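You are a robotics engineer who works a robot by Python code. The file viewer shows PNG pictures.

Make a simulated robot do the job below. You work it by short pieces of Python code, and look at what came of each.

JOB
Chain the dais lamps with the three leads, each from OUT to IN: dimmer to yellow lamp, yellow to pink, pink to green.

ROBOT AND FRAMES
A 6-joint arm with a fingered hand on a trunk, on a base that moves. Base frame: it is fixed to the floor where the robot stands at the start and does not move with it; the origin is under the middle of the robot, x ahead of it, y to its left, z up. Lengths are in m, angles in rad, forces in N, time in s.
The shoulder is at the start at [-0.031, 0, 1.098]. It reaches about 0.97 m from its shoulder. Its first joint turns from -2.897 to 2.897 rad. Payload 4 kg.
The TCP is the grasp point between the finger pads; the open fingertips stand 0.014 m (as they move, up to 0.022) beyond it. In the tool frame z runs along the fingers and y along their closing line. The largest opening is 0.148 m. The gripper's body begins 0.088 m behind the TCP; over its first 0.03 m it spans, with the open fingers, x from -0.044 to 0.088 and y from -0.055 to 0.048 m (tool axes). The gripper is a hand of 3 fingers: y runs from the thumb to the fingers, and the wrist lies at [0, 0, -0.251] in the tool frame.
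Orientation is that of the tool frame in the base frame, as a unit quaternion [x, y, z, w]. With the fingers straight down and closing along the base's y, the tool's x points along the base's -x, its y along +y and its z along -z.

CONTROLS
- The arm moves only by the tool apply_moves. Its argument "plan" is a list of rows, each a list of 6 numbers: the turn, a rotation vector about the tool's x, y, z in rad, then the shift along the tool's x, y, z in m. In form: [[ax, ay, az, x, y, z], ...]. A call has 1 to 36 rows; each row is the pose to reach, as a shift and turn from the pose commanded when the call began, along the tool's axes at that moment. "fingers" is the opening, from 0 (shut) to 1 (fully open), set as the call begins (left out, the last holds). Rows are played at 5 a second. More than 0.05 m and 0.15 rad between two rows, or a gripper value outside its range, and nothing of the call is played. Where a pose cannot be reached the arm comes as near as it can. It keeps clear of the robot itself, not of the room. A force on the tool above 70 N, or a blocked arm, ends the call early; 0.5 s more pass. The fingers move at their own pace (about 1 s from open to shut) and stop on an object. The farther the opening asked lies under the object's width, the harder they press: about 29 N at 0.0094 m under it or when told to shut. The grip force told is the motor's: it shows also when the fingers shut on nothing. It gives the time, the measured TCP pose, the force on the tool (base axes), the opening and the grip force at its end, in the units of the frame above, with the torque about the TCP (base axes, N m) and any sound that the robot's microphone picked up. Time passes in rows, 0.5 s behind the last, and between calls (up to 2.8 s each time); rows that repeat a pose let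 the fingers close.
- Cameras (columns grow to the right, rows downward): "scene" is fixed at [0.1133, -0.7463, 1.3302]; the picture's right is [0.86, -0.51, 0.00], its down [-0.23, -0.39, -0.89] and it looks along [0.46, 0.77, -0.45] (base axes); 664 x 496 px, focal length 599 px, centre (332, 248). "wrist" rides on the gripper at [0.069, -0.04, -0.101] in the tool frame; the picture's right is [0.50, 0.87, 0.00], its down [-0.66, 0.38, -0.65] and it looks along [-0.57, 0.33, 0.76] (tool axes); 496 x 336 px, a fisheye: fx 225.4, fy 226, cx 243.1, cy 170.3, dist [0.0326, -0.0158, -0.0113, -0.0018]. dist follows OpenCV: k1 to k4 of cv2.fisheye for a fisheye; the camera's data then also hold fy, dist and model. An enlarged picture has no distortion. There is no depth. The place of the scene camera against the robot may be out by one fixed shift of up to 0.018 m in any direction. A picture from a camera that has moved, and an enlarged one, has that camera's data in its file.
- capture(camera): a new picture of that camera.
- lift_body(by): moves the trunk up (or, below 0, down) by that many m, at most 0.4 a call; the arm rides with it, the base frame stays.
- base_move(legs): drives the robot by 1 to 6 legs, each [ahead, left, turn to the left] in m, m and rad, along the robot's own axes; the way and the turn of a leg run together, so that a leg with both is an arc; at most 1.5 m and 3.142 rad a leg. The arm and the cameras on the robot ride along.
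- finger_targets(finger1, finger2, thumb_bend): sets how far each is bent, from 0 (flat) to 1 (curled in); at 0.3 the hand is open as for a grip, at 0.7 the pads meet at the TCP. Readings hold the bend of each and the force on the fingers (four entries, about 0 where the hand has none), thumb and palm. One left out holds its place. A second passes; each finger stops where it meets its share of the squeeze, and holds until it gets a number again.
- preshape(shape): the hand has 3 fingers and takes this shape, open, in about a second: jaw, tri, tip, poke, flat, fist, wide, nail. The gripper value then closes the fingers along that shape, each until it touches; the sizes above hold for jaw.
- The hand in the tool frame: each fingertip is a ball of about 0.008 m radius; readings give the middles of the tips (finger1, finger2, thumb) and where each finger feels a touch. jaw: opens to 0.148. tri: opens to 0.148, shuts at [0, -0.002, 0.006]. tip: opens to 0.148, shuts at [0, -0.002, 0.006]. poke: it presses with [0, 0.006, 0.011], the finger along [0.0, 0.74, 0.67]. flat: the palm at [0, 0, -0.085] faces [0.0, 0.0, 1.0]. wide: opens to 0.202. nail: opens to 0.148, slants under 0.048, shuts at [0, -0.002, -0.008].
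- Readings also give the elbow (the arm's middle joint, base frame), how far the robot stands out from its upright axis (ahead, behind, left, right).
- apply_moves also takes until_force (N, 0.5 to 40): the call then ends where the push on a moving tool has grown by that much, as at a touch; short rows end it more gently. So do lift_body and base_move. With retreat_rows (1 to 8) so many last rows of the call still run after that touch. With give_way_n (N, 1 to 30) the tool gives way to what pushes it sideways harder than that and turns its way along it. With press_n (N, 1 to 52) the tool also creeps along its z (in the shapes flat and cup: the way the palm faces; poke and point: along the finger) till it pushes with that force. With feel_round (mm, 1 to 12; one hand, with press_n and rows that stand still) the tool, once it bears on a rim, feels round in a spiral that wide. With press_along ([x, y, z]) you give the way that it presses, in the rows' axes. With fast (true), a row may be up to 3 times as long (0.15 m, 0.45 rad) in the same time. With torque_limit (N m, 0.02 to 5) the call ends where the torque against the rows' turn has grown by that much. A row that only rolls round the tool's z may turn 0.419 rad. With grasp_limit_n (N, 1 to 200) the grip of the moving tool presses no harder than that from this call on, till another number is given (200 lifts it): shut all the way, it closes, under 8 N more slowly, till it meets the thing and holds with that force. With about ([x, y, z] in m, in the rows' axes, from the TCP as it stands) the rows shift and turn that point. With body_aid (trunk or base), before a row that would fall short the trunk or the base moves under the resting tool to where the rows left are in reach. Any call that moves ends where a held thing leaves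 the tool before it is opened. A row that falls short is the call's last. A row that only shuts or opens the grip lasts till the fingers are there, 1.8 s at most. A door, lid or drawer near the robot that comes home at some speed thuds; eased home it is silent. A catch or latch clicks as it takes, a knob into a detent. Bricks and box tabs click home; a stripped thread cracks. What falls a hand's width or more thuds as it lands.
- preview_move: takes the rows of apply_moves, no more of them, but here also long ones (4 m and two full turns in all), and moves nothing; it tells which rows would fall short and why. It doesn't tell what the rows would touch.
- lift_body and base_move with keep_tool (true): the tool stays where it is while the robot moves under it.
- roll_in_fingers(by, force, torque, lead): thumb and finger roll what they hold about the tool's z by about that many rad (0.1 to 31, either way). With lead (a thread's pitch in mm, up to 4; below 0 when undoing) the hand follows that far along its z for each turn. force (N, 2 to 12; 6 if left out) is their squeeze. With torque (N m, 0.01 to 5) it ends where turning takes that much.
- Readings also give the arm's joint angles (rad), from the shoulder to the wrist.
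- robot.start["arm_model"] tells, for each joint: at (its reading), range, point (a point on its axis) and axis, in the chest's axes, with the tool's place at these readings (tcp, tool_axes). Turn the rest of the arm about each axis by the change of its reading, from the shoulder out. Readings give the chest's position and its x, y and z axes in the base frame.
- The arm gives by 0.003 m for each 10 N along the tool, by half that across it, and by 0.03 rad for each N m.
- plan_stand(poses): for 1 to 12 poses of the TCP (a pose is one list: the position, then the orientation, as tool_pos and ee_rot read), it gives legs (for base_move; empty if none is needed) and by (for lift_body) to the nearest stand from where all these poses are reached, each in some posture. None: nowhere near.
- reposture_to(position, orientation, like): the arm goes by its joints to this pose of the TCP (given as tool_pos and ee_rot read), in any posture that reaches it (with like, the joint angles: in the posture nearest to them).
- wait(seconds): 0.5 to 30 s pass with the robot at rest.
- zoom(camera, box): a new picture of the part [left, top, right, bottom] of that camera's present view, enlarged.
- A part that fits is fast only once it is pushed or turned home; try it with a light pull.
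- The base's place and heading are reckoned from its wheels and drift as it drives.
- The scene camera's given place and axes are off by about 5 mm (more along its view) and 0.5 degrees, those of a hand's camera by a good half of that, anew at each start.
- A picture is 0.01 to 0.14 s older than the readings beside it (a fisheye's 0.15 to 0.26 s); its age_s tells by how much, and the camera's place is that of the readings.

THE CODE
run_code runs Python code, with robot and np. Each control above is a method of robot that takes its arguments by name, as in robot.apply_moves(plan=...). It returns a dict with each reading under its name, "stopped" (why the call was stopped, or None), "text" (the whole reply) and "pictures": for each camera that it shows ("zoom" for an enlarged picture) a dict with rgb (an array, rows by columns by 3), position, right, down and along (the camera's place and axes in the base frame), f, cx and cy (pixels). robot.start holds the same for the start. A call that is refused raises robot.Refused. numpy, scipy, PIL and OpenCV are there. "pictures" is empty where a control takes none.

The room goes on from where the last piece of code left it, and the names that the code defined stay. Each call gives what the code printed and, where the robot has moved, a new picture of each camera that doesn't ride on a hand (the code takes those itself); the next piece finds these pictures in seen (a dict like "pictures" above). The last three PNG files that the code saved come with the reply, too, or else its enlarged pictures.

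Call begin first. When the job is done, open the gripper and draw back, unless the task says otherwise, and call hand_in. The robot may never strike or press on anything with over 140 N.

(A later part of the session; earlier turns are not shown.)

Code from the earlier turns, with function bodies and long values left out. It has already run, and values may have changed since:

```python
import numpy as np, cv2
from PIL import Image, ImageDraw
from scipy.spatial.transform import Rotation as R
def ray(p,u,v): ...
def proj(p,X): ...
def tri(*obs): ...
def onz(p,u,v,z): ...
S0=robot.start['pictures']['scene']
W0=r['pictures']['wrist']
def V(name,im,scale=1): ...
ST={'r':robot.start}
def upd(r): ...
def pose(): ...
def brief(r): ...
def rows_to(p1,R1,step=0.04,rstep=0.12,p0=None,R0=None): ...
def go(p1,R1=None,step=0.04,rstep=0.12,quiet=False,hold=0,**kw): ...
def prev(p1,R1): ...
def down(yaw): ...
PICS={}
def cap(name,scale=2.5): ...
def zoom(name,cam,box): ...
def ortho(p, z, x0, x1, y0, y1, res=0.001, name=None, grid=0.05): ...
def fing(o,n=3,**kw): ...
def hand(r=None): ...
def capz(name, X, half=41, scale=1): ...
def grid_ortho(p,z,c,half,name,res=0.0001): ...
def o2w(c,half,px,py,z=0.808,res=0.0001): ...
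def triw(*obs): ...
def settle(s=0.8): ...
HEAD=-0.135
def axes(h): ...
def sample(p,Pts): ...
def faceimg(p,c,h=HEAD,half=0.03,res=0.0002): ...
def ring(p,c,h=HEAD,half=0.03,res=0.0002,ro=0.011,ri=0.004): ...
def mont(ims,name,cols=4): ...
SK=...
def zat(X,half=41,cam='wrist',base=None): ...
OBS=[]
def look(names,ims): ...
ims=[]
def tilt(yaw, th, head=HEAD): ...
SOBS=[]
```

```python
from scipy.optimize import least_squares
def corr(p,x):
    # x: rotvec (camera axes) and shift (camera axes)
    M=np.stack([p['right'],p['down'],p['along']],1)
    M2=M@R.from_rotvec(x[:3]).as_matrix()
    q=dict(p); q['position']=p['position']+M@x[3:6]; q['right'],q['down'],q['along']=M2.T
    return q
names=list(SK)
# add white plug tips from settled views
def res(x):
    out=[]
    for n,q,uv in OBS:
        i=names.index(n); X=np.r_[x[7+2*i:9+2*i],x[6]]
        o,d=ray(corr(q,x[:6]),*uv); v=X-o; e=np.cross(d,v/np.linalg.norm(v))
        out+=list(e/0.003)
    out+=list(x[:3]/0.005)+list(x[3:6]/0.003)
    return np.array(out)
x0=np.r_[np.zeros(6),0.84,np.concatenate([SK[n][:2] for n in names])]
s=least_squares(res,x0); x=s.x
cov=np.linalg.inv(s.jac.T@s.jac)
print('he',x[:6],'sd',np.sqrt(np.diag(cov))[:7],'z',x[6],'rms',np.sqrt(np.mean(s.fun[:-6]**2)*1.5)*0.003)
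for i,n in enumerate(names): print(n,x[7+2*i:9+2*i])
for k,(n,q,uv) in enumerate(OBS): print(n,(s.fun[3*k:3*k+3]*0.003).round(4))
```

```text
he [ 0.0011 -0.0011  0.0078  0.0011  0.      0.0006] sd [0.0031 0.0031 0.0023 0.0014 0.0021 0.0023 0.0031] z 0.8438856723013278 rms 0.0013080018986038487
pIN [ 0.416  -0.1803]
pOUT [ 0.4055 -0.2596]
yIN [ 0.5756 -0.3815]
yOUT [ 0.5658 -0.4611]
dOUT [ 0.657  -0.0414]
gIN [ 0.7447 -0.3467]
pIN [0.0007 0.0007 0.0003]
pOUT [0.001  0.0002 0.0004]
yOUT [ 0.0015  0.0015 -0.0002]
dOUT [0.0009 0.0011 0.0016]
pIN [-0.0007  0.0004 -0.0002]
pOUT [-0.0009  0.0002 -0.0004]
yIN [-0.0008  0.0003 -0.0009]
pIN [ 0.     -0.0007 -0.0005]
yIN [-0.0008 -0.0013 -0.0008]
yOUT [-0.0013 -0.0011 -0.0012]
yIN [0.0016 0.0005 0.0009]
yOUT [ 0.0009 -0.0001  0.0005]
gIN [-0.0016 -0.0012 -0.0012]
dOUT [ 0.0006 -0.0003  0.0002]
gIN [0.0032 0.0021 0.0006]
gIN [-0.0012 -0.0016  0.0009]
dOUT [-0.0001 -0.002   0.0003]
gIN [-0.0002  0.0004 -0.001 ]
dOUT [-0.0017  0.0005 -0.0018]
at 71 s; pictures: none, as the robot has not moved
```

```python
HE=x[:6].copy()
for i,n in enumerate(names): SK[n]=np.r_[x[7+2*i:9+2*i],x[6]]
for a,b in [('pIN','pOUT'),('yIN','yOUT')]:
    d=SK[a]-SK[b]; print(np.linalg.norm(d),-np.arctan2(d[0],d[1]))
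HEAD=-0.128
# plugs with corrected camera
P=[corr(PICS[n],HE) for n in ['c1z','c2z','c4z']];P0=[PICS[n] for n in ['c1z','c2z','c4z']]
PT={}
for nm,pts in dict(tipA=[(819,805),(807,812),(830,799)],tipB=[(928,428),(926,432),(941,420)]).items():
    X,e=tri(*[(p,*proj(p0,o2w([0.418,-0.06],0.05,*q))) for p,p0,q in zip(P,P0,pts)]); print(nm,X,e); PT[nm]=X
SO=[o for o in SOBS if o[0] in('yIN','yOUT','dOUT')]
SO+=[('pIN',S0,np.array([323.5,357.5])),('pOUT',S0,np.array([349,395.5]))]
def fit_scene(SO):
    def rs(y):
        out=[]
        for n,q,uv in SO:
            o,d=ray(corr(q,y),*uv); v=SK[n]-o; out+=list(np.cross(d,v/np.linalg.norm(v))/0.001)
        return np.r_[out,y[:3]/0.009,y[3:]/0.012]
    s=least_squares(rs,np.zeros(6)); print('scene',s.x,np.abs(s.fun[:-6]).max()); return s.x
SC=fit_scene(SO)
SO=[o for o in SO if o[0][0]!='p']; ims=[]
for n in ['pIN','pOUT']:
    q=zat(SK[n],55,cam='scene',base=corr(S0,SC)); qc=corr(q,SC)
    X,mx,im=ring(qc,SK[n],HEAD); print(n,X,mx); SO.append((n,q,proj(qc,X)))
SC=fit_scene(SO)
a,l,u=axes(HEAD)
TZ=0.803
BOX={}
def setboxes():
    a,l,u=axes(HEAD)
    for k,n in [('p','pIN'),('y','yIN'),('g','gIN')]:
        f=SK[n]-l*0.04; BOX[k]=dict(c=np.r_[(f+a*0.06)[:2],TZ],hx=0.06,hy=0.08,h=0.088,head=(0.06,0.14))
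    f=SK['dOUT']+l*0.04; BOX['d']=dict(c=np.r_[(f+a*0.06)[:2],TZ],hx=0.06,hy=0.1,h=0.088,head=None)
setboxes()
def overlay(p,name,scale=2.5,extra=[]):
    I=Image.fromarray(p['rgb']).resize((int(p['rgb'].shape[1]*scale),int(p['rgb'].shape[0]*scale)),Image.BICUBIC); d=ImageDraw.Draw(I)
    a,l,u=axes(HEAD)
    def line(A,B,col):
        pts=[A+(B-A)*t for t in np.linspace(0,1,8)]
        if min((q-p['position'])@p['along'] for q in pts)<0.02: return
        d.line([tuple((proj(p,q)+0.5)*scale-0.5) for q in pts],fill=col)
    for b in BOX.values():
        C=[b['c']+a*sx*b['hx']+l*sy*b['hy'] for sx,sy in[(-1,-1),(-1,1),(1,1),(1,-1)]]
        for i in range(4):
            line(C[i],C[(i+1)%4],'red');line(C[i]+u*b['h'],C[(i+1)%4]+u*b['h'],'red');line(C[i],C[i]+u*b['h'],'red')
        if b['head']:
            r_,h=b['head'];T=np.linspace(0,2*np.pi,25);Q=[b['c']+u*h+r_*(a*np.cos(t)+l*np.sin(t)) for t in T]
            for A,B in zip(Q,Q[1:]): line(A,B,'cyan')
    for A,B in extra: line(np.array(A),np.array(B),'yellow')
    I.save(name)
overlay(corr(S0,SC),'s.png',2); overlay(corr(PICS['e2'],HE),'w.png');overlay(corr(PICS['d1'],HE),'w2.png')
```

```text
0.0800106875249893 -0.13156729165542055
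0.08020116711430515 -0.12230517725924471
tipA [ 0.388  -0.0914  0.808 ] [0.0011, 0.0006, 0.0007]
tipB [ 0.4257 -0.1028  0.8083] [0.0011, 0.0009, 0.0008]
scene [-0.0068 -0.004   0.0014 -0.0154 -0.0053  0.0027] 0.416574651313395
pIN [ 0.416  -0.1799  0.8435] 0.964708685874939
pOUT [ 0.4055 -0.2594  0.8433] 0.9661712050437927
scene [-0.0065 -0.0049  0.0023 -0.0143 -0.0052  0.0031] 0.31299064066231397
at 71 s; pictures: s.png, w.png, w2.png
```

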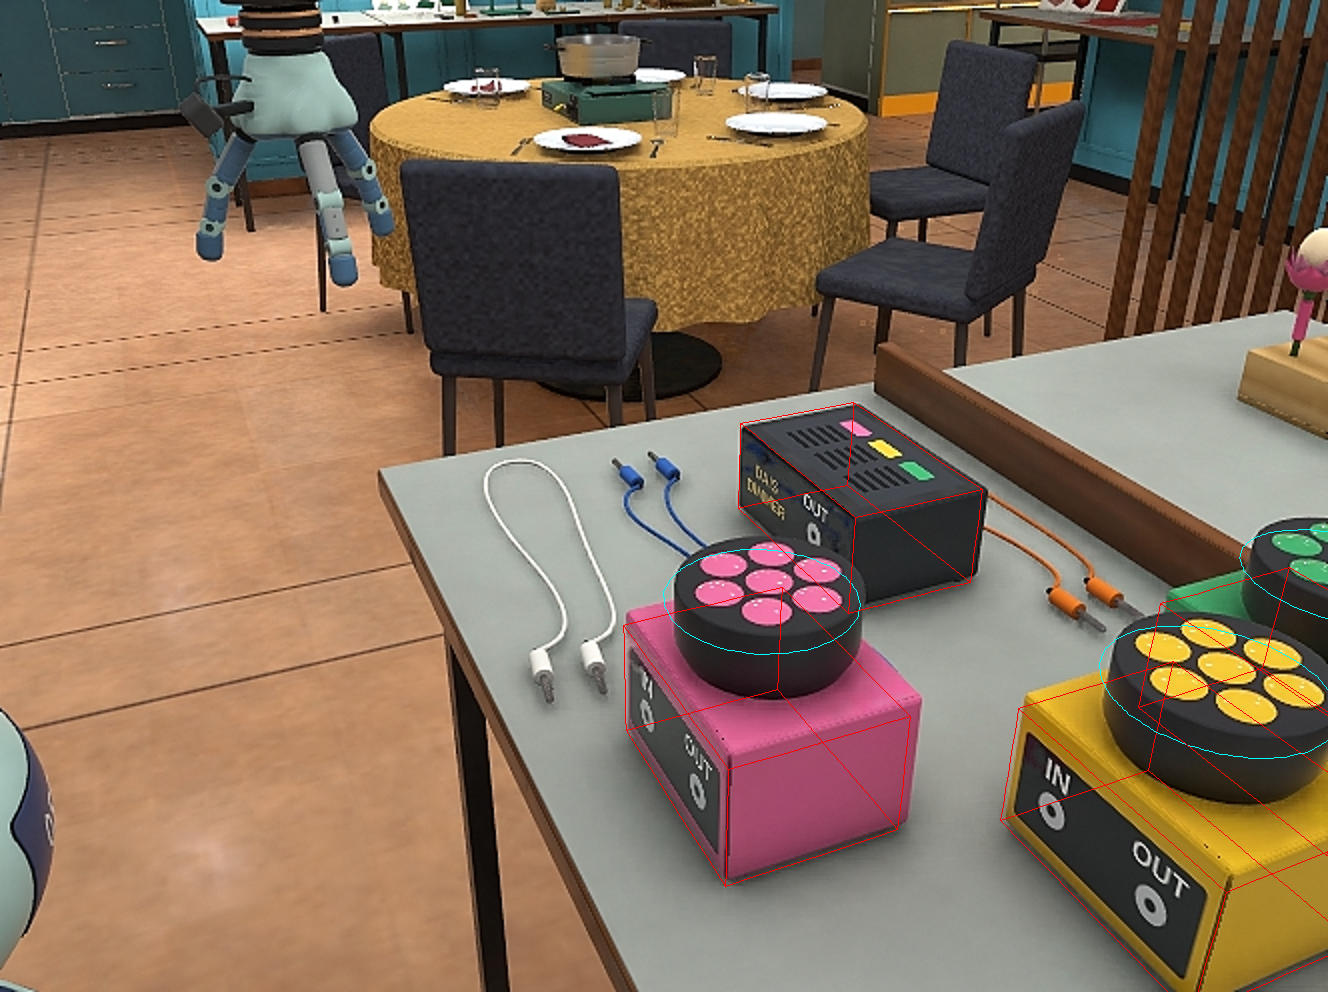

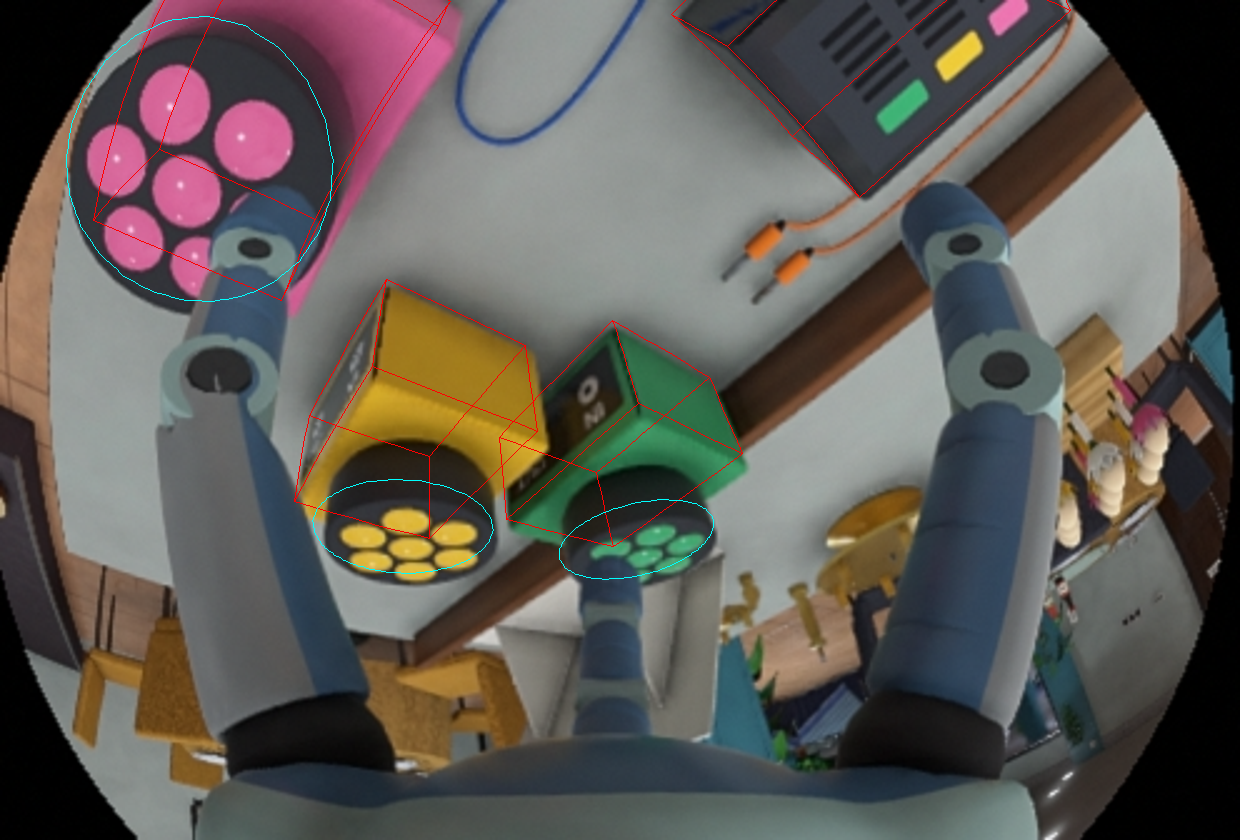

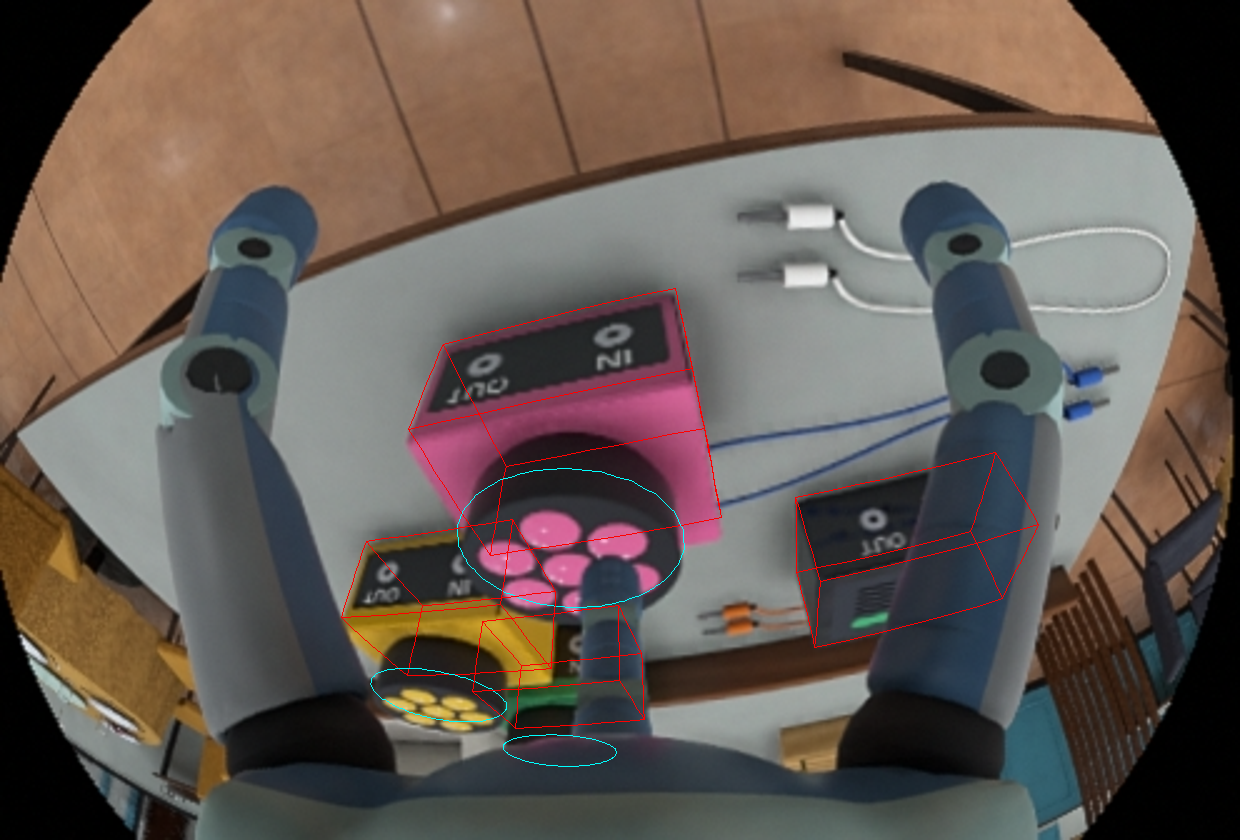

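```python
TZ=0.801
def setboxes():
    a,l,u=axes(HEAD)
    for k,n in [('p','pIN'),('y','yIN'),('g','gIN')]:
        f=SK[n]-l*0.04; BOX[k]=dict(c=np.r_[(f+a*0.063)[:2],TZ],hx=0.063,hy=0.08,h=0.099,head=(0.057,0.16))
    f=SK['dOUT']+l*0.04; BOX['d']=dict(c=np.r_[(f+a*0.06)[:2],TZ],hx=0.06,hy=0.1,h=0.09,head=None)
setboxes()
go([0.42,-0.05,1.05],down(-0.53-1.57))
fing(0.2); hand()
for b in [0.0,0.15,0.5,0.62,0.75,0.85,1.0,0.6]:
    upd(robot.finger_targets(thumb_bend=b)); hand()
    if b in(0.85,): 
        c=proj(corr(S0,SC),pose()[0]+[0,0,0.05]); zoom('h1','scene',[c[0]-100,c[1]-75,c[0]+100,c[1]+75])
upd(robot.finger_targets(finger1=0.64,finger2=0.64,thumb_bend=0.62)); hand()
settle()
c=proj(corr(S0,SC),pose()[0]+[0,0,0.05]); zoom('h2','scene',[c[0]-100,c[1]-75,c[0]+100,c[1]+75]); PICS['h2']['tcp']=pose(); PICS['h2']['tips']=ST['r']['fingertips']
cap('h3'); PICS['h3']['tcp']=pose()
def P7(p,Rr): return list(map(float,np.r_[p,Rr.as_quat()]))
a,l,u=axes(HEAD)
ps=[P7([0.615,0.195,0.815],down(0)),P7([0.655,0.195,0.815],down(0)),P7([0.655,0.195,0.95],down(0)),P7(SK['dOUT']-a*0.03,tilt(-1.7,0.1)),P7(SK['yIN']-a*0.03,tilt(-1.7,0.1))]
print(robot.plan_stand(poses=ps)['text'])
```

```text
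t 72.5 pos [0.4218, -0.0486, 1.0499] q [0.869, 0.495, 0.001, -0.001] F [0.4, 0.0, 0.0] T [-0.03, 0.0, 0.0] w 0.1474 ff 0.1 stop None
jaw w 0.0287 bend [0.64, 0.64, 0.62] tips [[0.0178, 0.0104, 0.005], [-0.0183, 0.0095, 0.0048], [0.0, -0.0222, 0.0048]] ff 0.1 [0.0, 0.0, 0.0, 0.0, 0.1, 0.1]
fingers w 0.0944 bend [0.62, 0.62, 0.35] tips [[0.0207, 0.011, 0.006], [-0.0184, 0.0113, 0.0056], [0.0, -0.0958, -0.0042]] ff 0.0 [0.1, 0.0, 0.0, 0.0, 0.0, 0.0]
fingers w 0.1015 bend [0.62, 0.62, 0.2] tips [[0.0207, 0.011, 0.006], [-0.0184, 0.0113, 0.0056], [0.0007, -0.103, -0.0049]] ff 0.1 [0.1, 0.1, 0.1, 0.0, 0.0, 0.0]
fingers w 0.0446 bend [0.62, 0.62, 0.5] tips [[0.0207, 0.011, 0.006], [-0.0184, 0.0113, 0.0056], [-0.0002, -0.0459, 0.0055]] ff 0.0 [0.0, 0.1, 0.0, 0.0, 0.0, 0.1]
fingers w 0.0243 bend [0.62, 0.62, 0.62] tips [[0.0207, 0.011, 0.006], [-0.0184, 0.0113, 0.0056], [-0.0003, -0.0228, 0.0055]] ff 0.0 [0.0, 0.0, 0.1, 0.0, 0.0, 0.1]
fingers w 0.0076 bend [0.62, 0.62, 0.75] tips [[0.0207, 0.011, 0.006], [-0.0184, 0.0113, 0.0056], [0.0005, 0.0012, 0.0011]] ff 0.1 [0.0, 0.1, 0.1, 0.1, 0.1, 0.0]
fingers w 0.0178 bend [0.62, 0.62, 0.89] tips [[0.0207, 0.011, 0.006], [-0.0184, 0.0113, 0.0056], [0.0002, 0.0162, -0.0188]] ff 0.0 [0.0, 0.0, 0.0, 0.0, 0.0, 0.0]
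fingers w 0.0361 bend [0.62, 0.62, 1.0] tips [[0.0207, 0.011, 0.006], [-0.0184, 0.0113, 0.0056], [0.0, 0.0283, -0.0379]] ff 0.0 [0.0, 0.0, 0.0, 0.0, 0.0, 0.0]
fingers w 0.0202 bend [0.62, 0.62, 0.6] tips [[0.0207, 0.011, 0.006], [-0.0184, 0.0113, 0.0056], [-0.0004, -0.0176, 0.0005]] ff 0.0 [0.0, 0.0, 0.0, 0.0, 0.1, 0.0]
fingers w 0.0211 bend [0.64, 0.64, 0.62] tips [[0.0168, 0.0088, 0.0063], [-0.0161, 0.0091, 0.0064], [0.0005, -0.0232, 0.0064]] ff 0.1 [0.1, 0.1, 0.0, 0.1, 0.1, 0.0]
legs: [[0.15, 0.0, 0.0]]
by: 0.0
at 86 s; pictures: scene, h1.png, h2.png, h3.png
```

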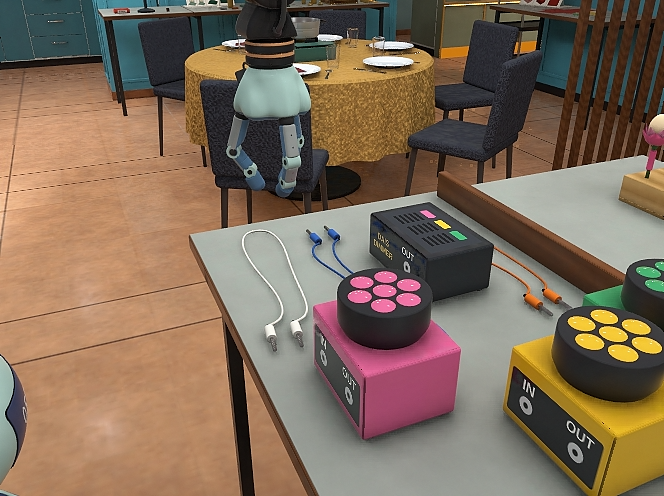

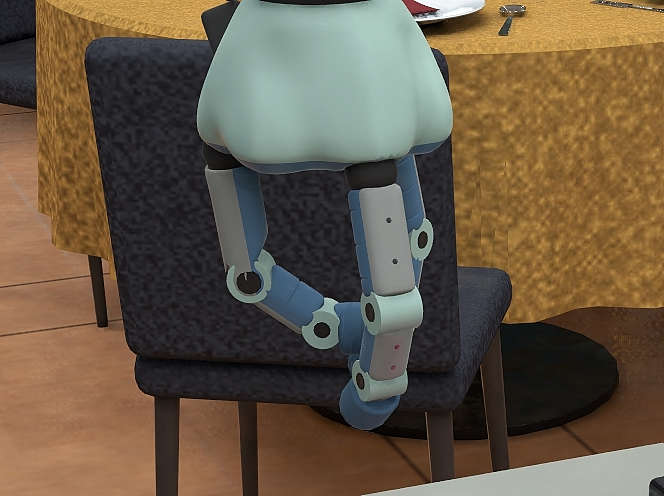

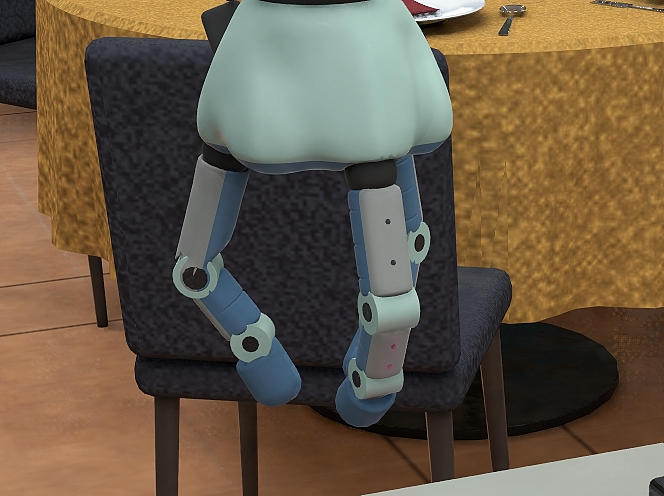

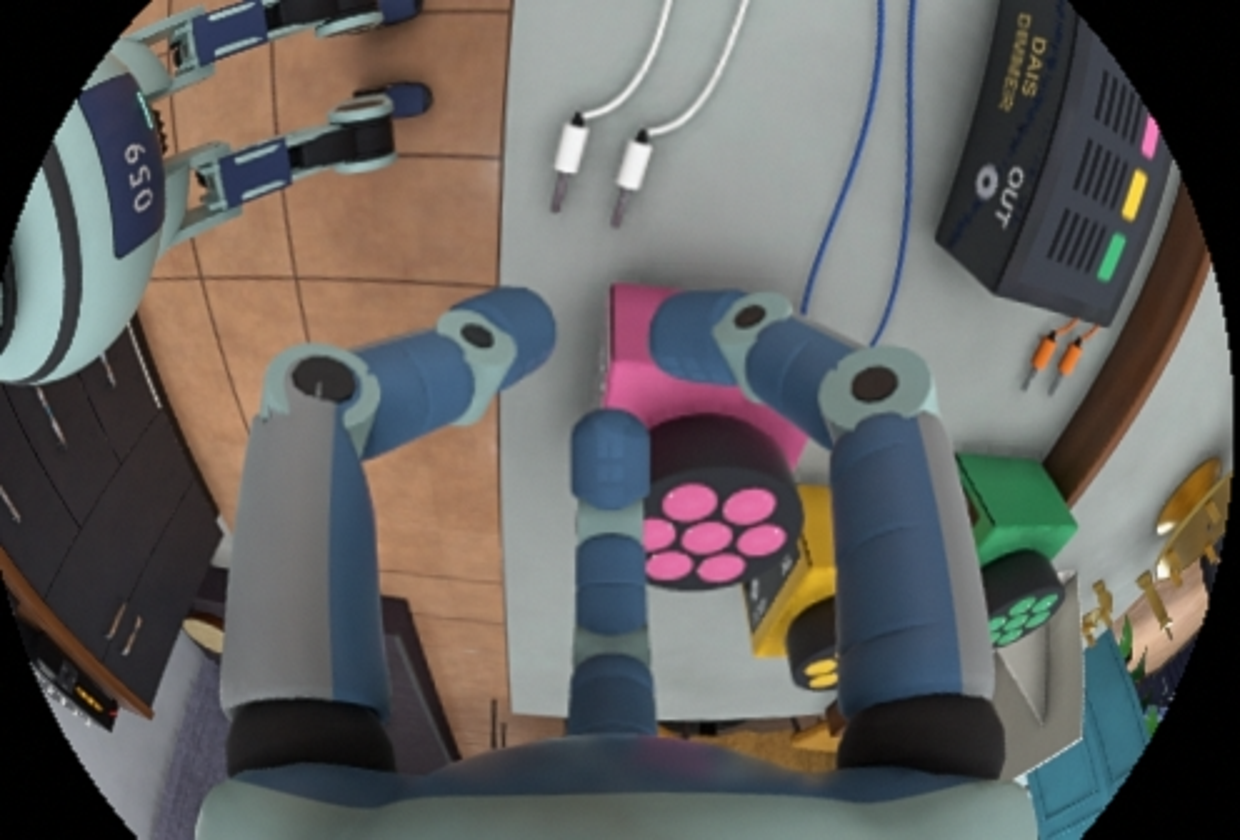

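```python
upd(robot.preshape(shape='jaw'))
go([0.42,0.0,1.08],down(-1.2))
r=upd(robot.base_move(legs=[[0.10,0,0]])); print(r['text'])
settle(1.0)
def W(p): return corr(p,HE)
OBS=[];ims=[]
def look(names,ims,half=36):
    b=robot.capture(camera='wrist')['pictures']['wrist']
    for n in names:
        q=zat(SK[n],half,base=W(b))
        if q is None: continue
        X,mx,im=ring(W(q),SK[n],HEAD)
        cv2.putText(im,'%s %.2f'%(n,mx),(3,15),0,0.5,(255,255,0),1); ims.append(im)
        print(n,X-SK[n],round(mx,2))
        if mx>0.85: OBS.append((n,q,proj(W(q),X)))
look(['dOUT','gIN'],ims)
go([0.52,0.10,1.0],tilt(-1.6,0.2)); settle(); look(['dOUT','gIN'],ims)
go([0.55,-0.1,1.03],tilt(-0.8,0.2)); settle(); look(['dOUT','gIN'],ims)
go([0.45,-0.35,1.05],tilt(-0.5,0.1)); settle(); look(['dOUT','yIN','yOUT'],ims)
mont(ims,'m.png',5)
```

```text
t 88.8 pos [0.418, 0.0001, 1.0796] q [0.564, 0.826, -0.001, 0.0] F [-0.3, 0.0, -0.1] T [0.0, 0.02, -0.05] w 0.1475 ff 0.1 stop None
time: 90.3
tool_pos: [0.5202, 0.0005, 1.0806]
ee_rot: [0.564, 0.826, -0.001, 0.0]
force: [0.4, -0.2, -0.5]
ft_torque: [0.0, 0.0, 0.0]
width: 0.1475
finger_force: 0.1
shape: jaw
bend: [0.3, 0.3, 0.3]
finger forces: [0.1, 0.0, 0.0, 0.0, 0.0, 0.0]
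fingertips: [[0.0711, 0.0412, 0.0063], [-0.071, 0.0417, 0.0054], [-0.0003, -0.0818, 0.0058]]
joint angles: [0.0, 0.08, 0.0, 1.805, -0.003, 1.101, -0.367]
elbow: [0.1943, 0.0016, 1.4538]
trunk travel left (down, up): [-0.25, 0.067]
robot x, y, heading: [0.1029, -0.0005, 0.004]
stands out: [0.495, 0.292, 0.354, 0.26]
chest position: [0.0404, 0.0009, 1.1029]
chest axes: [[0.988, 0.002, -0.1547], [-0.002, 1.0, 0.0], [0.1547, 0.0003, 0.988]]
dOUT [0.     0.     0.0004] 0.98
gIN [-0.0001 -0.0004  0.0008] 0.97
t 92.7 pos [0.519, 0.1015, 1.0007] q [0.713, 0.694, 0.063, 0.079] F [0.8, 0.0, -1.0] T [0.02, 0.01, 0.02] w 0.1475 ff 0.1 stop None
dOUT [ 0.0001  0.001  -0.0004] 0.98
gIN [ 0.0001  0.001  -0.0002] 0.98
t 95.3 pos [0.5506, -0.1014, 1.0283] q [0.391, 0.915, 0.029, 0.094] F [0.5, 0.9, -0.1] T [0.02, -0.01, -0.04] w 0.1475 ff 0.1 stop None
dOUT [ 0.0001  0.0008 -0.0012] 0.98
gIN [ 0.      0.     -0.0012] 0.97
t 97.9 pos [0.451, -0.3515, 1.0504] q [0.242, 0.969, 0.003, 0.052] F [0.0, -0.6, -0.5] T [0.0, -0.01, -0.03] w 0.1475 ff 0.0 stop None
dOUT [0.0011 0.0085 0.0034] 0.39
yIN [ 0.0001  0.001  -0.0012] 0.99
yOUT [ 0.0002  0.0012 -0.0014] 0.99
at 99 s; pictures: scene, m.png
```

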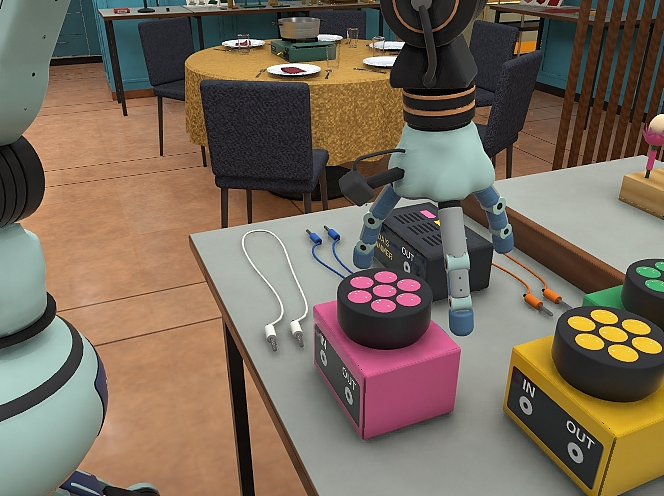

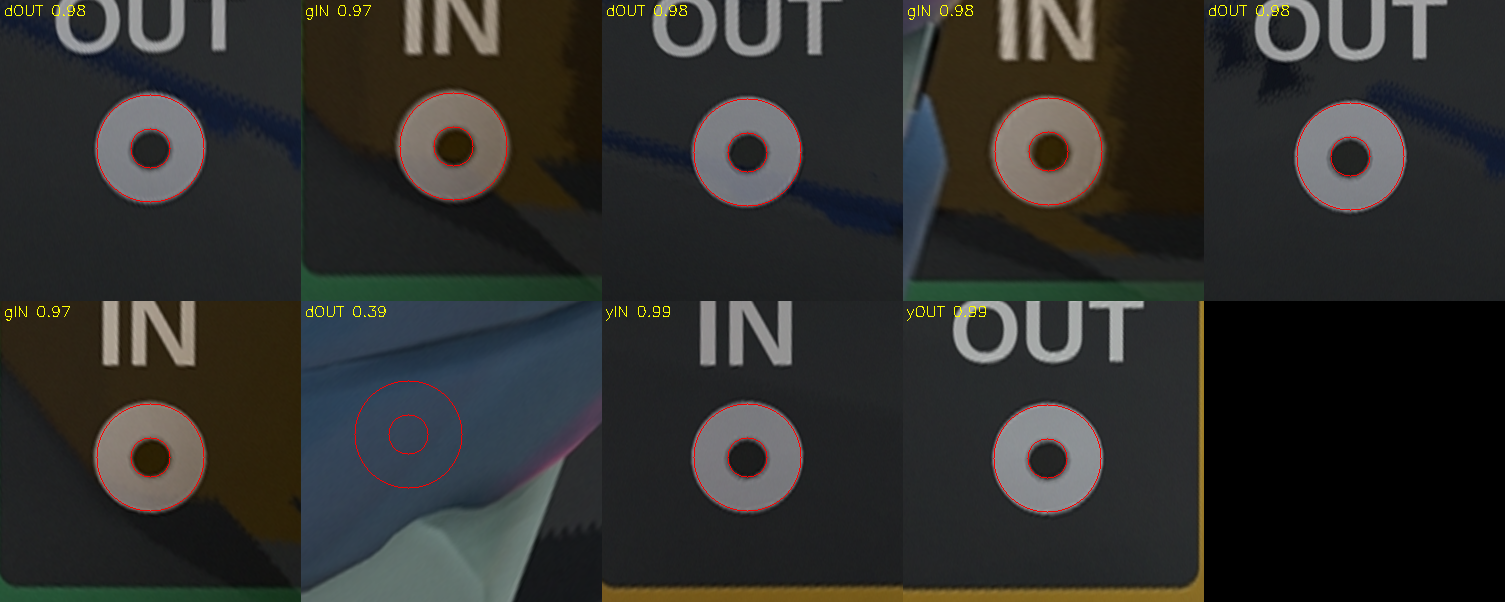

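```python
PZ=0.8085
def topview(c,name=None,half=0.05,res=0.0002,z=None,zh=50):
    z=PZ if z is None else z
    q=W(zat(np.r_[c[:2],z],zh,base=W(robot.capture(camera='wrist')['pictures']['wrist'])))
    I=ortho(q,z,c[0]-half,c[0]+half,c[1]-half,c[1]+half,res=res,name=name,grid=0.01)
    return q,np.array(I)
go([0.55,0.0,1.05],down(0),quiet=True)
go([0.62,0.19,0.95],down(0)); settle()
q1,i1=topview([0.635,0.2],res=0.000125)
go([0.64,0.19,0.93],down(-2.0)); settle()
q2,i2=topview([0.635,0.2],res=0.000125)
mont([i1,i2],'m.png')
```

```text
t 102.7 pos [0.6176, 0.1897, 0.9517] q [-0.001, 1.0, 0.001, -0.002] F [0.1, -0.4, -0.5] T [-0.02, 0.02, 0.02] w 0.1475 ff 0.0 stop None
t 107.4 pos [0.642, 0.1914, 0.9307] q [0.842, 0.54, -0.001, 0.003] F [0.3, 0.1, 0.0] T [0.04, 0.0, 0.02] w 0.1475 ff 0.1 stop None
at 108 s; pictures: scene, m.png
```

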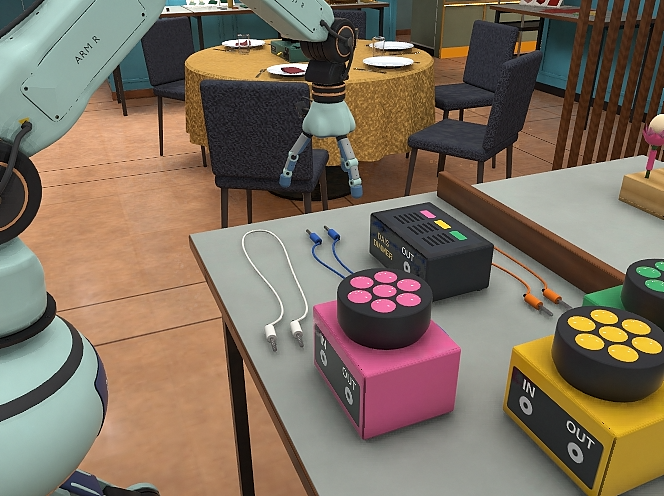

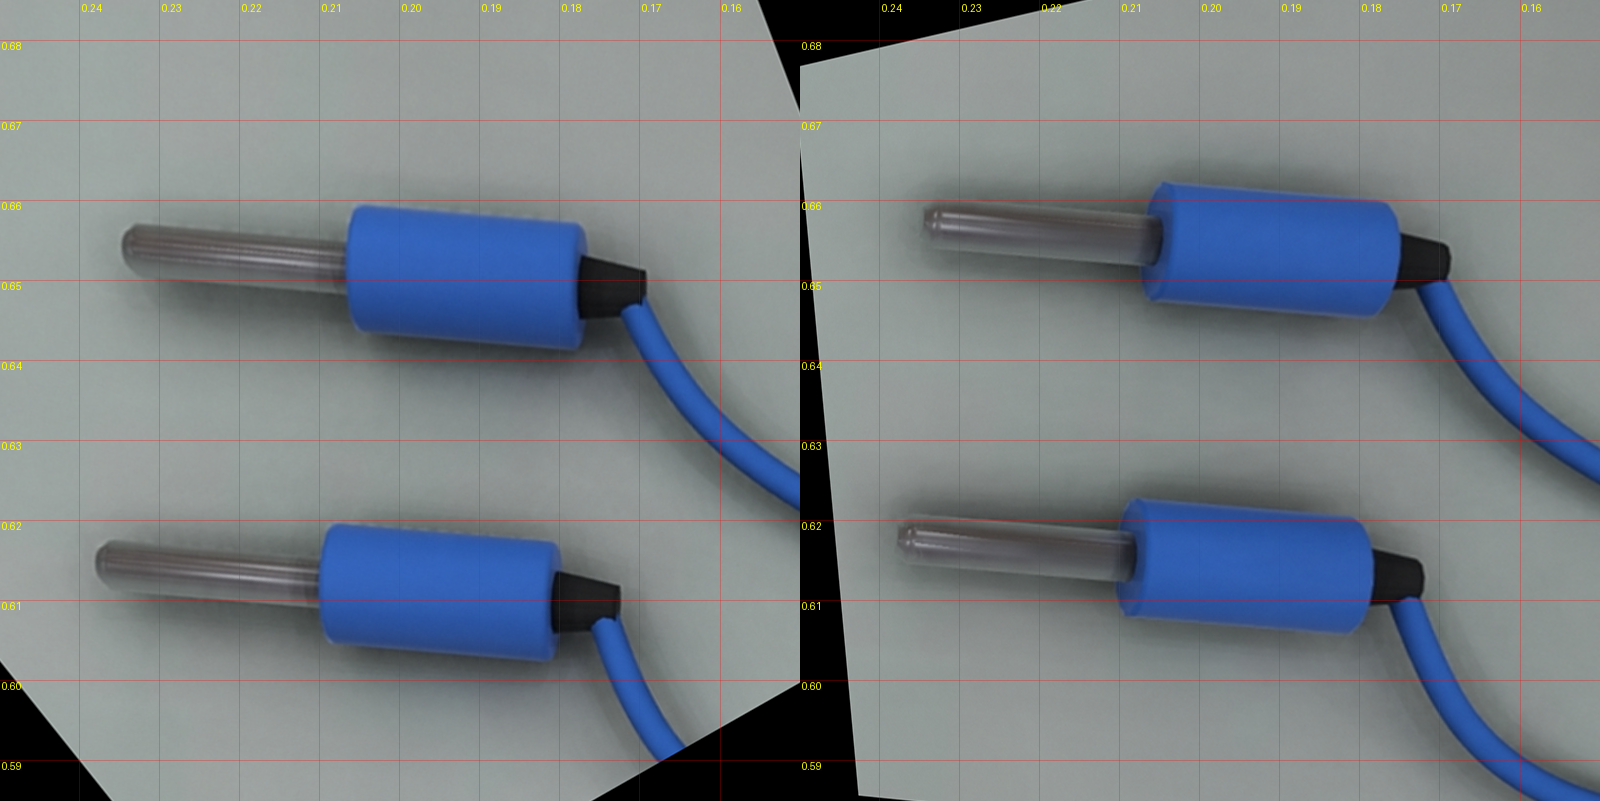

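```python
def bodymask(im,col):
    f=im.astype('f4'); r_,g_,b_=f[...,0],f[...,1],f[...,2]
    if col=='blue': return (b_>r_*1.6+5)&(b_>g_*1.3)
    if col=='orange': return (r_>b_*2.0+10)&(r_>g_*1.4)&(r_>100)
    if col=='white': return (f.min(-1)>165)
def blob(q,X,col,half=0.025,res=0.0002):
    # centroid of the plug body seen along the ray through X
    d=X-q['position']; d/=np.linalg.norm(d); e1=np.cross(d,q['down']); e1/=np.linalg.norm(e1); e2=np.cross(d,e1)
    s=np.arange(-half,half+res/2,res); A,B=np.meshgrid(s,s,indexing='ij')
    im=sample(q,X+A[...,None]*e2+B[...,None]*e1)
    m=bodymask(im,col).astype('u1'); m=cv2.morphologyEx(m,cv2.MORPH_OPEN,cv2.getStructuringElement(cv2.MORPH_ELLIPSE,(27,27)))
    n,lab,st,cen=cv2.connectedComponentsWithStats(m)
    if n<2: return None,im
    k=1+np.argmin(np.linalg.norm(cen[1:]-len(s)/2,axis=1))
    cs,_=cv2.findContours((lab==k).astype('u1'),0,1); hull=cv2.convexHull(cs[0]); M=cv2.moments(hull); cx,cy=M['m10']/M['m00'],M['m01']/M['m00']
    im=im.copy(); cv2.drawContours(im,[hull],0,(255,0,0),1)
    return X+(cy*res-half)*e2+(cx*res-half)*e1,im
BL=dict(b1=np.array([0.6125,0.1945,PZ]),b2=np.array([0.652,0.1915,PZ]))
CAL=[];ims=[]
def calview():
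    settle()
    q0=zat(np.array([0.632,0.193,PZ]),50,base=W(robot.capture(camera='wrist')['pictures']['wrist'])); q=W(q0)
    for n in BL:
        X,im=blob(q,BL[n],'blue'); ims.append(im)
        if X is not None: CAL.append((n,q0,proj(q,X)))
calview()
for pos,yaw,th in [([0.62,0.19,0.90],-3.0,0),([0.63,0.20,0.90],-4.0,0),([0.63,0.20,0.93],-3.5,0.3),([0.60,0.19,0.90],-1.5,0.3),([0.63,0.19,0.88],-0.8,0),([0.62,0.19,0.92],0.5,0),([0.60,0.19,0.93],0.0,0.35)]:
    go(pos,tilt(yaw,th),quiet=True); calview()
mont(ims,'m.png',6)
ALL=CAL+OBS
nm2=sorted(set(o[0] for o in ALL)); 
def res(x):
    out=[]
    for n,q,uv in ALL:
        i=nm2.index(n); X=np.r_[x[8+2*i:10+2*i],x[6] if n in SK else x[7]]
        o,d=ray(corr(q,x[:6]),*uv); v=X-o; out+=list(np.cross(d,v)/0.0008)
    return np.r_[out,x[:3]/0.005,x[3:6]/0.003]
x0=np.r_[HE,0.844,PZ,np.concatenate([{**SK,**BL}[n][:2] for n in nm2])]
s=least_squares(res,x0); x=s.x; cov=np.linalg.inv(s.jac.T@s.jac)
print('he',x[:6],'sd',np.sqrt(np.diag(cov))[:8],'z',x[6:8])
for i,n in enumerate(nm2): print(n,x[8+2*i:10+2*i],{**SK,**BL}[n])
for k,(n,q,uv) in enumerate(ALL): print(n,(s.fun[3*k:3*k+3]*0.8).round(1))
```

```text
he [ 0.0011 -0.0004  0.     -0.0002  0.0007 -0.0003] sd [0.0028 0.0033 0.0041 0.0008 0.0011 0.0019 0.0019 0.0016] z [0.8424 0.8078]
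b1 [0.6126 0.1936] [0.6125 0.1945 0.8085]
b2 [0.6525 0.1906] [0.652  0.1915 0.8085]
dOUT [ 0.657  -0.0425] [ 0.657  -0.0414  0.8439]
gIN [ 0.7482 -0.3512] [ 0.7447 -0.3467  0.8439]
yIN [ 0.5769 -0.3823] [ 0.5756 -0.3815  0.8439]
yOUT [ 0.5677 -0.4622] [ 0.5658 -0.4611  0.8439]
b1 [-0.1 -0.4  0.1]
b2 [-0.2 -0.6  0.2]
b1 [ 0.9 -0.5 -0.2]
b2 [ 0.9 -0.4 -0.1]
b1 [0.  0.4 0. ]
b2 [0.1 0.4 0. ]
b1 [-0.3  0.8 -0. ]
b2 [-0.4  1.  -0.1]
b1 [ 0.2 -0.5  0.3]
b2 [ 0.3 -0.6  0.4]
b1 [-0.2  0.3 -0.1]
b2 [-0.1  0.4 -0.1]
b1 [-0.5 -0.1 -0.1]
b2 [-0.5 -0.1 -0.2]
b1 [-0.2  0.  -0.1]
b2 [-0.2 -0.1 -0.2]
dOUT [0.5 0.2 0.2]
gIN [0.6 0.3 0.2]
dOUT [-0.1  0.2 -0.3]
gIN [-0.   0.1 -0.1]
dOUT [-0.2 -0.5 -0.2]
gIN [-0.5 -0.4 -0.2]
yIN [0. 0. 0.]
yOUT [0. 0. 0.]
at 130 s; pictures: scene, m.png
```

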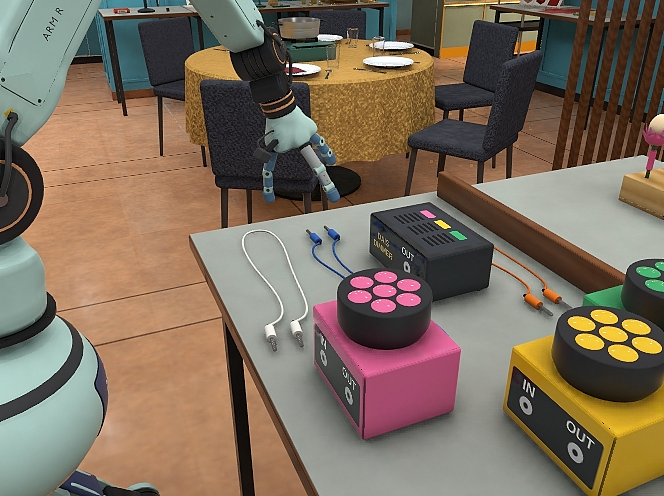

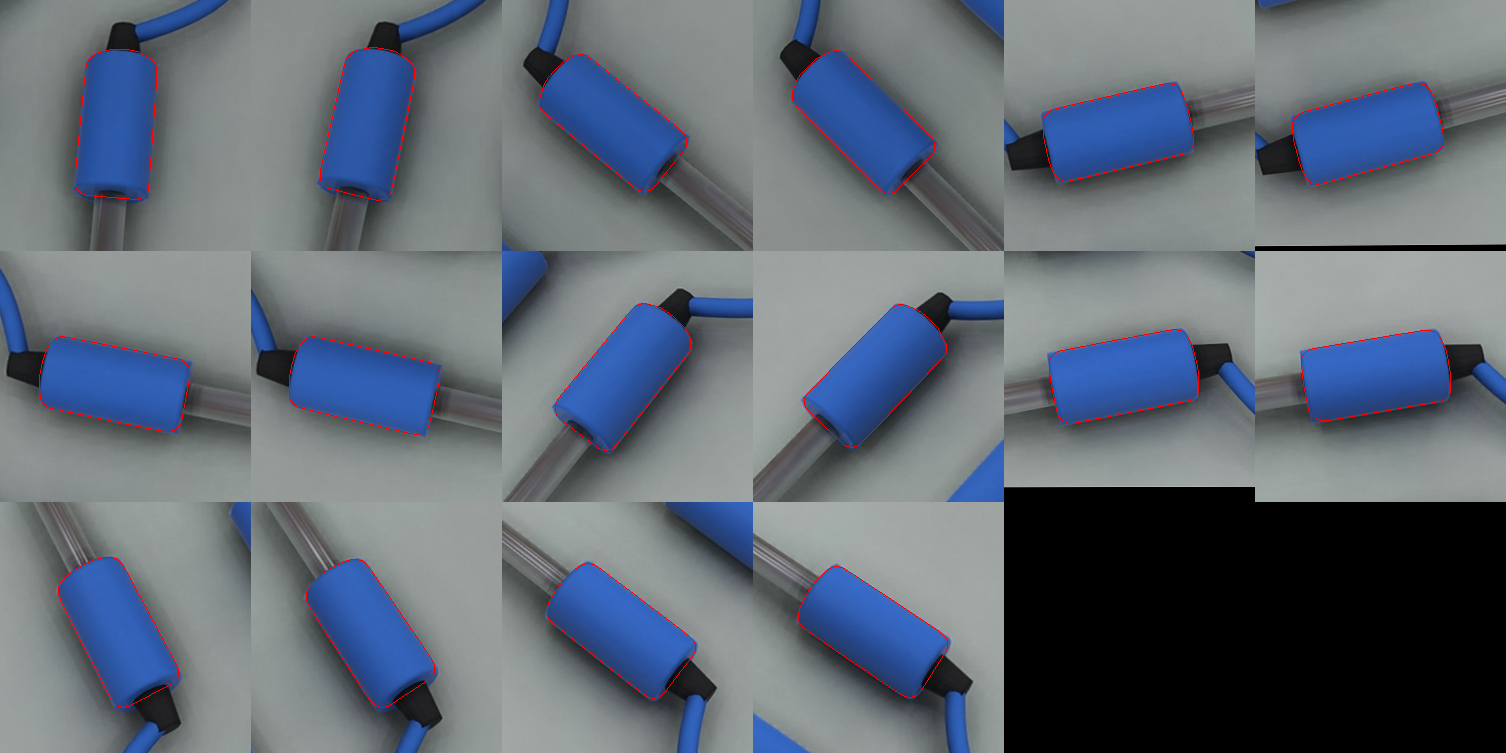

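```python
def res2(x): return np.r_[res(x),(x[2]-0.0078)/0.003]
s=least_squares(res2,x0); x=s.x; print(x[:8]); HE=x[:6].copy()
for i,n in enumerate(nm2):
    print(n,x[8+2*i:10+2*i])
    if n in BL: BL[n]=np.r_[x[8+2*i:10+2*i],x[7]]
PZ=0.808; TZ=0.8005
for n in SK: SK[n][2]=0.843
SK['dOUT'][:2]=[0.657,-0.0418]; SK['yIN'][:2]=[0.576,-0.3815]; SK['yOUT'][:2]=[0.566,-0.461]; SK['gIN'][:2]=[0.746,-0.348]
SC=fit_scene(SO); setboxes()
def toolray(q,u,v,tcp):
    o,d=ray(q,u,v); return tcp[1].inv().apply(o-tcp[0]),tcp[1].inv().apply(d)
q=W(PICS['h3'])
for nm,(u,v) in dict(mid=(324,378),dist=(477,335)).items():
    o,d=toolray(q,u/2.5,v/2.5,q['tcp']); print('thumb',nm,o+d*(0.0095-o[0])/d[0])
e=np.array([0.5,-0.866,0]); 
for nm,(u,v) in dict(mid=(873,383),dist=(750,316)).items():
    o,d=toolray(q,u/2.5,v/2.5,q['tcp']); X=o+d*(0.0095-o@e)/(d@e); print('f1',nm,X@[0.866,0.5,0],X[2])
q=corr(PICS['h2'],SC)
for nm,(u,v) in dict(mid=(196,277),dist=(251,344)).items():
    o,d=toolray(q,u,v,q['tcp']); print('thumb',nm,o+d*(-0.0095-o[0])/d[0])
for nm,(u,v) in dict(base=(224,158),tip=(278,381),end=(290,402)).items():
    o,d=toolray(q,u,v,q['tcp']); print('thumb',nm,o+d*(0-o[0])/d[0])
q=corr(PICS['h1'],SC)
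for nm,(u,v) in dict(mid=(248,283),dist=(322,330)).items():
    o,d=toolray(q,u,v,PICS['h2']['tcp']); print('curled thumb',nm,o+d*(-0.0095-o[0])/d[0])
```

```text
[ 0.0012  0.0005  0.0051 -0.0008  0.0006 -0.0005  0.8428  0.8075]
b1 [0.6125 0.1937]
b2 [0.6525 0.1905]
dOUT [ 0.6569 -0.0423]
gIN [ 0.7464 -0.3502]
yIN [ 0.5763 -0.3821]
yOUT [ 0.5666 -0.4618]
scene [-0.0074 -0.0042  0.0019 -0.0149 -0.0051  0.0033] 0.36329174060489855
thumb mid [ 0.0095 -0.0525 -0.0428]
thumb dist [ 0.0095 -0.0334 -0.0175]
f1 mid 0.048142617155702366 -0.042013521726691476
f1 dist 0.03504674779628794 -0.01263061333232783
thumb mid [-0.0095 -0.0526 -0.0406]
thumb dist [-0.0095 -0.033  -0.013 ]
thumb base [ 0.     -0.0398 -0.0849]
thumb tip [ 0.     -0.0245  0.0064]
thumb end [ 0.     -0.0202  0.0155]
curled thumb mid [-0.0095 -0.0326 -0.0381]
curled thumb dist [-0.0095 -0.0047 -0.0187]
at 130 s; pictures: none, as the robot has not moved
```

```python
G=np.array([0,0.009,0.006])
def grasp_R(d,th,roll=0.0):
    d=np.array(d,float); d/=np.linalg.norm(d); Z=np.array([0,0,1.]); Z=Z-d*(d@Z); Z/=np.linalg.norm(Z)
    y=d*np.cos(th)+Z*np.sin(th); z=d*np.sin(th)-Z*np.cos(th)
    return R.from_rotvec(d*roll)*R.from_matrix(np.stack([np.cross(y,z),y,z],1))
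def spheres(rho=0.018,thumb='curl'):
    S=[]
    def chain(e,pts,nm):
        P=[e*r_+np.array([0,0,z]) for r_,z in pts]; rr=[0.0115,0.0115,0.011,0.0095]
        for i in range(3):
            for t in np.linspace(0,1,5): S.append((P[i]*(1-t)+P[i+1]*t,rr[i]*(1-t)+rr[i+1]*t,nm))
    def pts(r_): return [(0.04,-0.087),(0.049+(r_-0.018)*0.5,-0.042),(0.032+(r_-0.018)*0.78,-0.014),(r_,0.006)]
    chain(np.array([0.866,0.5,0]),pts(rho),'f1'); chain(np.array([-0.866,0.5,0]),pts(rho),'f2')
    chain(np.array([0,-1.,0]),[(0.04,-0.087),(0.0326,-0.038),(0.0047,-0.0187),(-0.016,-0.019)] if thumb=='curl' else pts(thumb),'th')
    for z,r0 in [(-0.098,0.04),(-0.12,0.034),(-0.14,0.026)]:
        for t in np.linspace(0,2*np.pi,12,endpoint=False): S.append((np.array([r0*np.cos(t),r0*np.sin(t),z]),0.014,'palm'))
    for z,r_ in [(-0.17,0.04),(-0.2,0.045),(-0.251,0.065)]: S.append((np.array([0,0,z]),r_,'wrist'))
    S.append((np.array([0.076,-0.044,-0.111]),0.021,'cam')); S.append((np.array([0.055,-0.032,-0.115]),0.012,'cam')); S.append((np.array([0.068,-0.04,-0.135]),0.008,'cam'))
    return S
def sdf(X):
    a,l,u=axes(HEAD); out={'table':X[2]-TZ}
    for k,b in BOX.items():
        d=X-b['c']; q=np.array([abs(d@a)-b['hx'],abs(d@l)-b['hy'],d[2]-b['h']])
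        v=np.linalg.norm(np.maximum(q,0))+min(q.max(),0)
        if b['head']:
            q=np.array([np.hypot(d[0],d[1])-b['head'][0],d[2]-b['head'][1]]); v=min(v,np.linalg.norm(np.maximum(q,0))+min(q.max(),0))
        out[k]=v
    q=np.array([0.925-X@a,X[2]-0.86]); out['rail']=np.linalg.norm(np.maximum(q,0))+min(q.max(),0)
    return out
def clear(p,Rr,lim=0.02,**kw):
    best={}
    for c,r_,nm in spheres(**kw):
        for k,v in sdf(p+Rr.apply(c)).items():
            best[(nm,k)]=min(best.get((nm,k),9),v-r_)
    return {'%s-%s'%k:round(v,4) for k,v in sorted(best.items(),key=lambda t:t[1]) if v<lim}
TH=np.radians(20)
d2=np.array([0.085,1,0]);d2/=np.linalg.norm(d2)
Rg=grasp_R(d2,TH); gp=BL['b2']-d2*0.003; gp[2]=TZ+0.009
pg=gp-Rg.apply(G); print(pg,clear(pg,Rg,rho=0.023))
a,l,u=axes(HEAD)
for n,roll in [('dOUT',0),('yIN',0),('yIN',0.3),('yIN',0.5),('yOUT',0),('pIN',0),('pOUT',0),('gIN',-0.8),('gIN',-1.05),('gIN',-1.25)]:
    Ri=grasp_R(a,TH,roll)
    for back in [0.05,0.017]:
        print(n,roll,back,clear(SK[n]-a*back-Ri.apply(G),Ri))
```

```text
[0.6514 0.177  0.8121] {'f1-table': np.float64(0.0004), 'f2-table': np.float64(0.0004), 'palm-d': np.float64(0.0015), 'th-table': np.float64(0.0165)}
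dOUT 0 0.05 {}
dOUT 0 0.017 {'f1-d': np.float64(0.0063), 'f2-d': np.float64(0.0063), 'th-d': np.float64(0.0095)}
yIN 0 0.05 {'cam-p': np.float64(-0.0122), 'f1-p': np.float64(0.0065)}
yIN 0 0.017 {'cam-p': np.float64(-0.0132), 'f1-y': np.float64(0.0063), 'f2-y': np.float64(0.0063), 'th-y': np.float64(0.0095)}
yIN 0.3 0.05 {'cam-p': np.float64(0.0175)}
yIN 0.3 0.017 {'f2-y': np.float64(0.0063), 'f1-y': np.float64(0.0063), 'th-y': np.float64(0.0095), 'palm-y': np.float64(0.0158), 'cam-p': np.float64(0.0168)}
yIN 0.5 0.05 {}
yIN 0.5 0.017 {'f1-y': np.float64(0.0063), 'f2-y': np.float64(0.0063), 'th-y': np.float64(0.0095), 'palm-y': np.float64(0.0163)}
yOUT 0 0.05 {}
yOUT 0 0.017 {'f1-y': np.float64(0.006), 'f2-y': np.float64(0.006), 'th-y': np.float64(0.0092)}
pIN 0 0.05 {}
pIN 0 0.017 {'f2-p': np.float64(0.0063), 'f1-p': np.float64(0.0063), 'th-p': np.float64(0.0095)}
pOUT 0 0.05 {}
pOUT 0 0.017 {'f2-p': np.float64(0.0065), 'f1-p': np.float64(0.0065), 'th-p': np.float64(0.0098)}
gIN -0.8 0.05 {'f2-y': np.float64(-0.0054), 'f1-y': np.float64(0.0163), 'th-y': np.float64(0.0172)}
gIN -0.8 0.017 {'f2-g': np.float64(0.0063), 'f1-g': np.float64(0.0063), 'th-g': np.float64(0.0095), 'f2-y': np.float64(0.0122), 'th-y': np.float64(0.0172)}
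gIN -1.05 0.05 {'f2-y': np.float64(-0.0023), 'cam-table': np.float64(0.0013), 'wrist-d': np.float64(0.0129), 'f1-y': np.float64(0.0132), 'f1-table': np.float64(0.018), 'th-y': np.float64(0.02)}
gIN -1.05 0.017 {'cam-table': np.float64(0.0013), 'f1-g': np.float64(0.0063), 'f2-g': np.float64(0.0063), 'th-g': np.float64(0.0095), 'wrist-d': np.float64(0.0106), 'f2-y': np.float64(0.013), 'f1-table': np.float64(0.018), 'th-y': np.float64(0.02)}
gIN -1.25 0.05 {'wrist-d': np.float64(-0.0309), 'cam-table': np.float64(-0.0217), 'f2-y': np.float64(0.0005), 'f1-table': np.float64(0.0066), 'f1-y': np.float64(0.0103)}
gIN -1.25 0.017 {'wrist-d': np.float64(-0.0367), 'cam-table': np.float64(-0.0217), 'f1-g': np.float64(0.0063), 'f2-g': np.float64(0.0063), 'f1-table': np.float64(0.0066), 'th-g': np.float64(0.0095), 'f2-y': np.float64(0.0141), 'f1-y': np.float64(0.0196)}
at 130 s; pictures: none, as the robot has not moved
```

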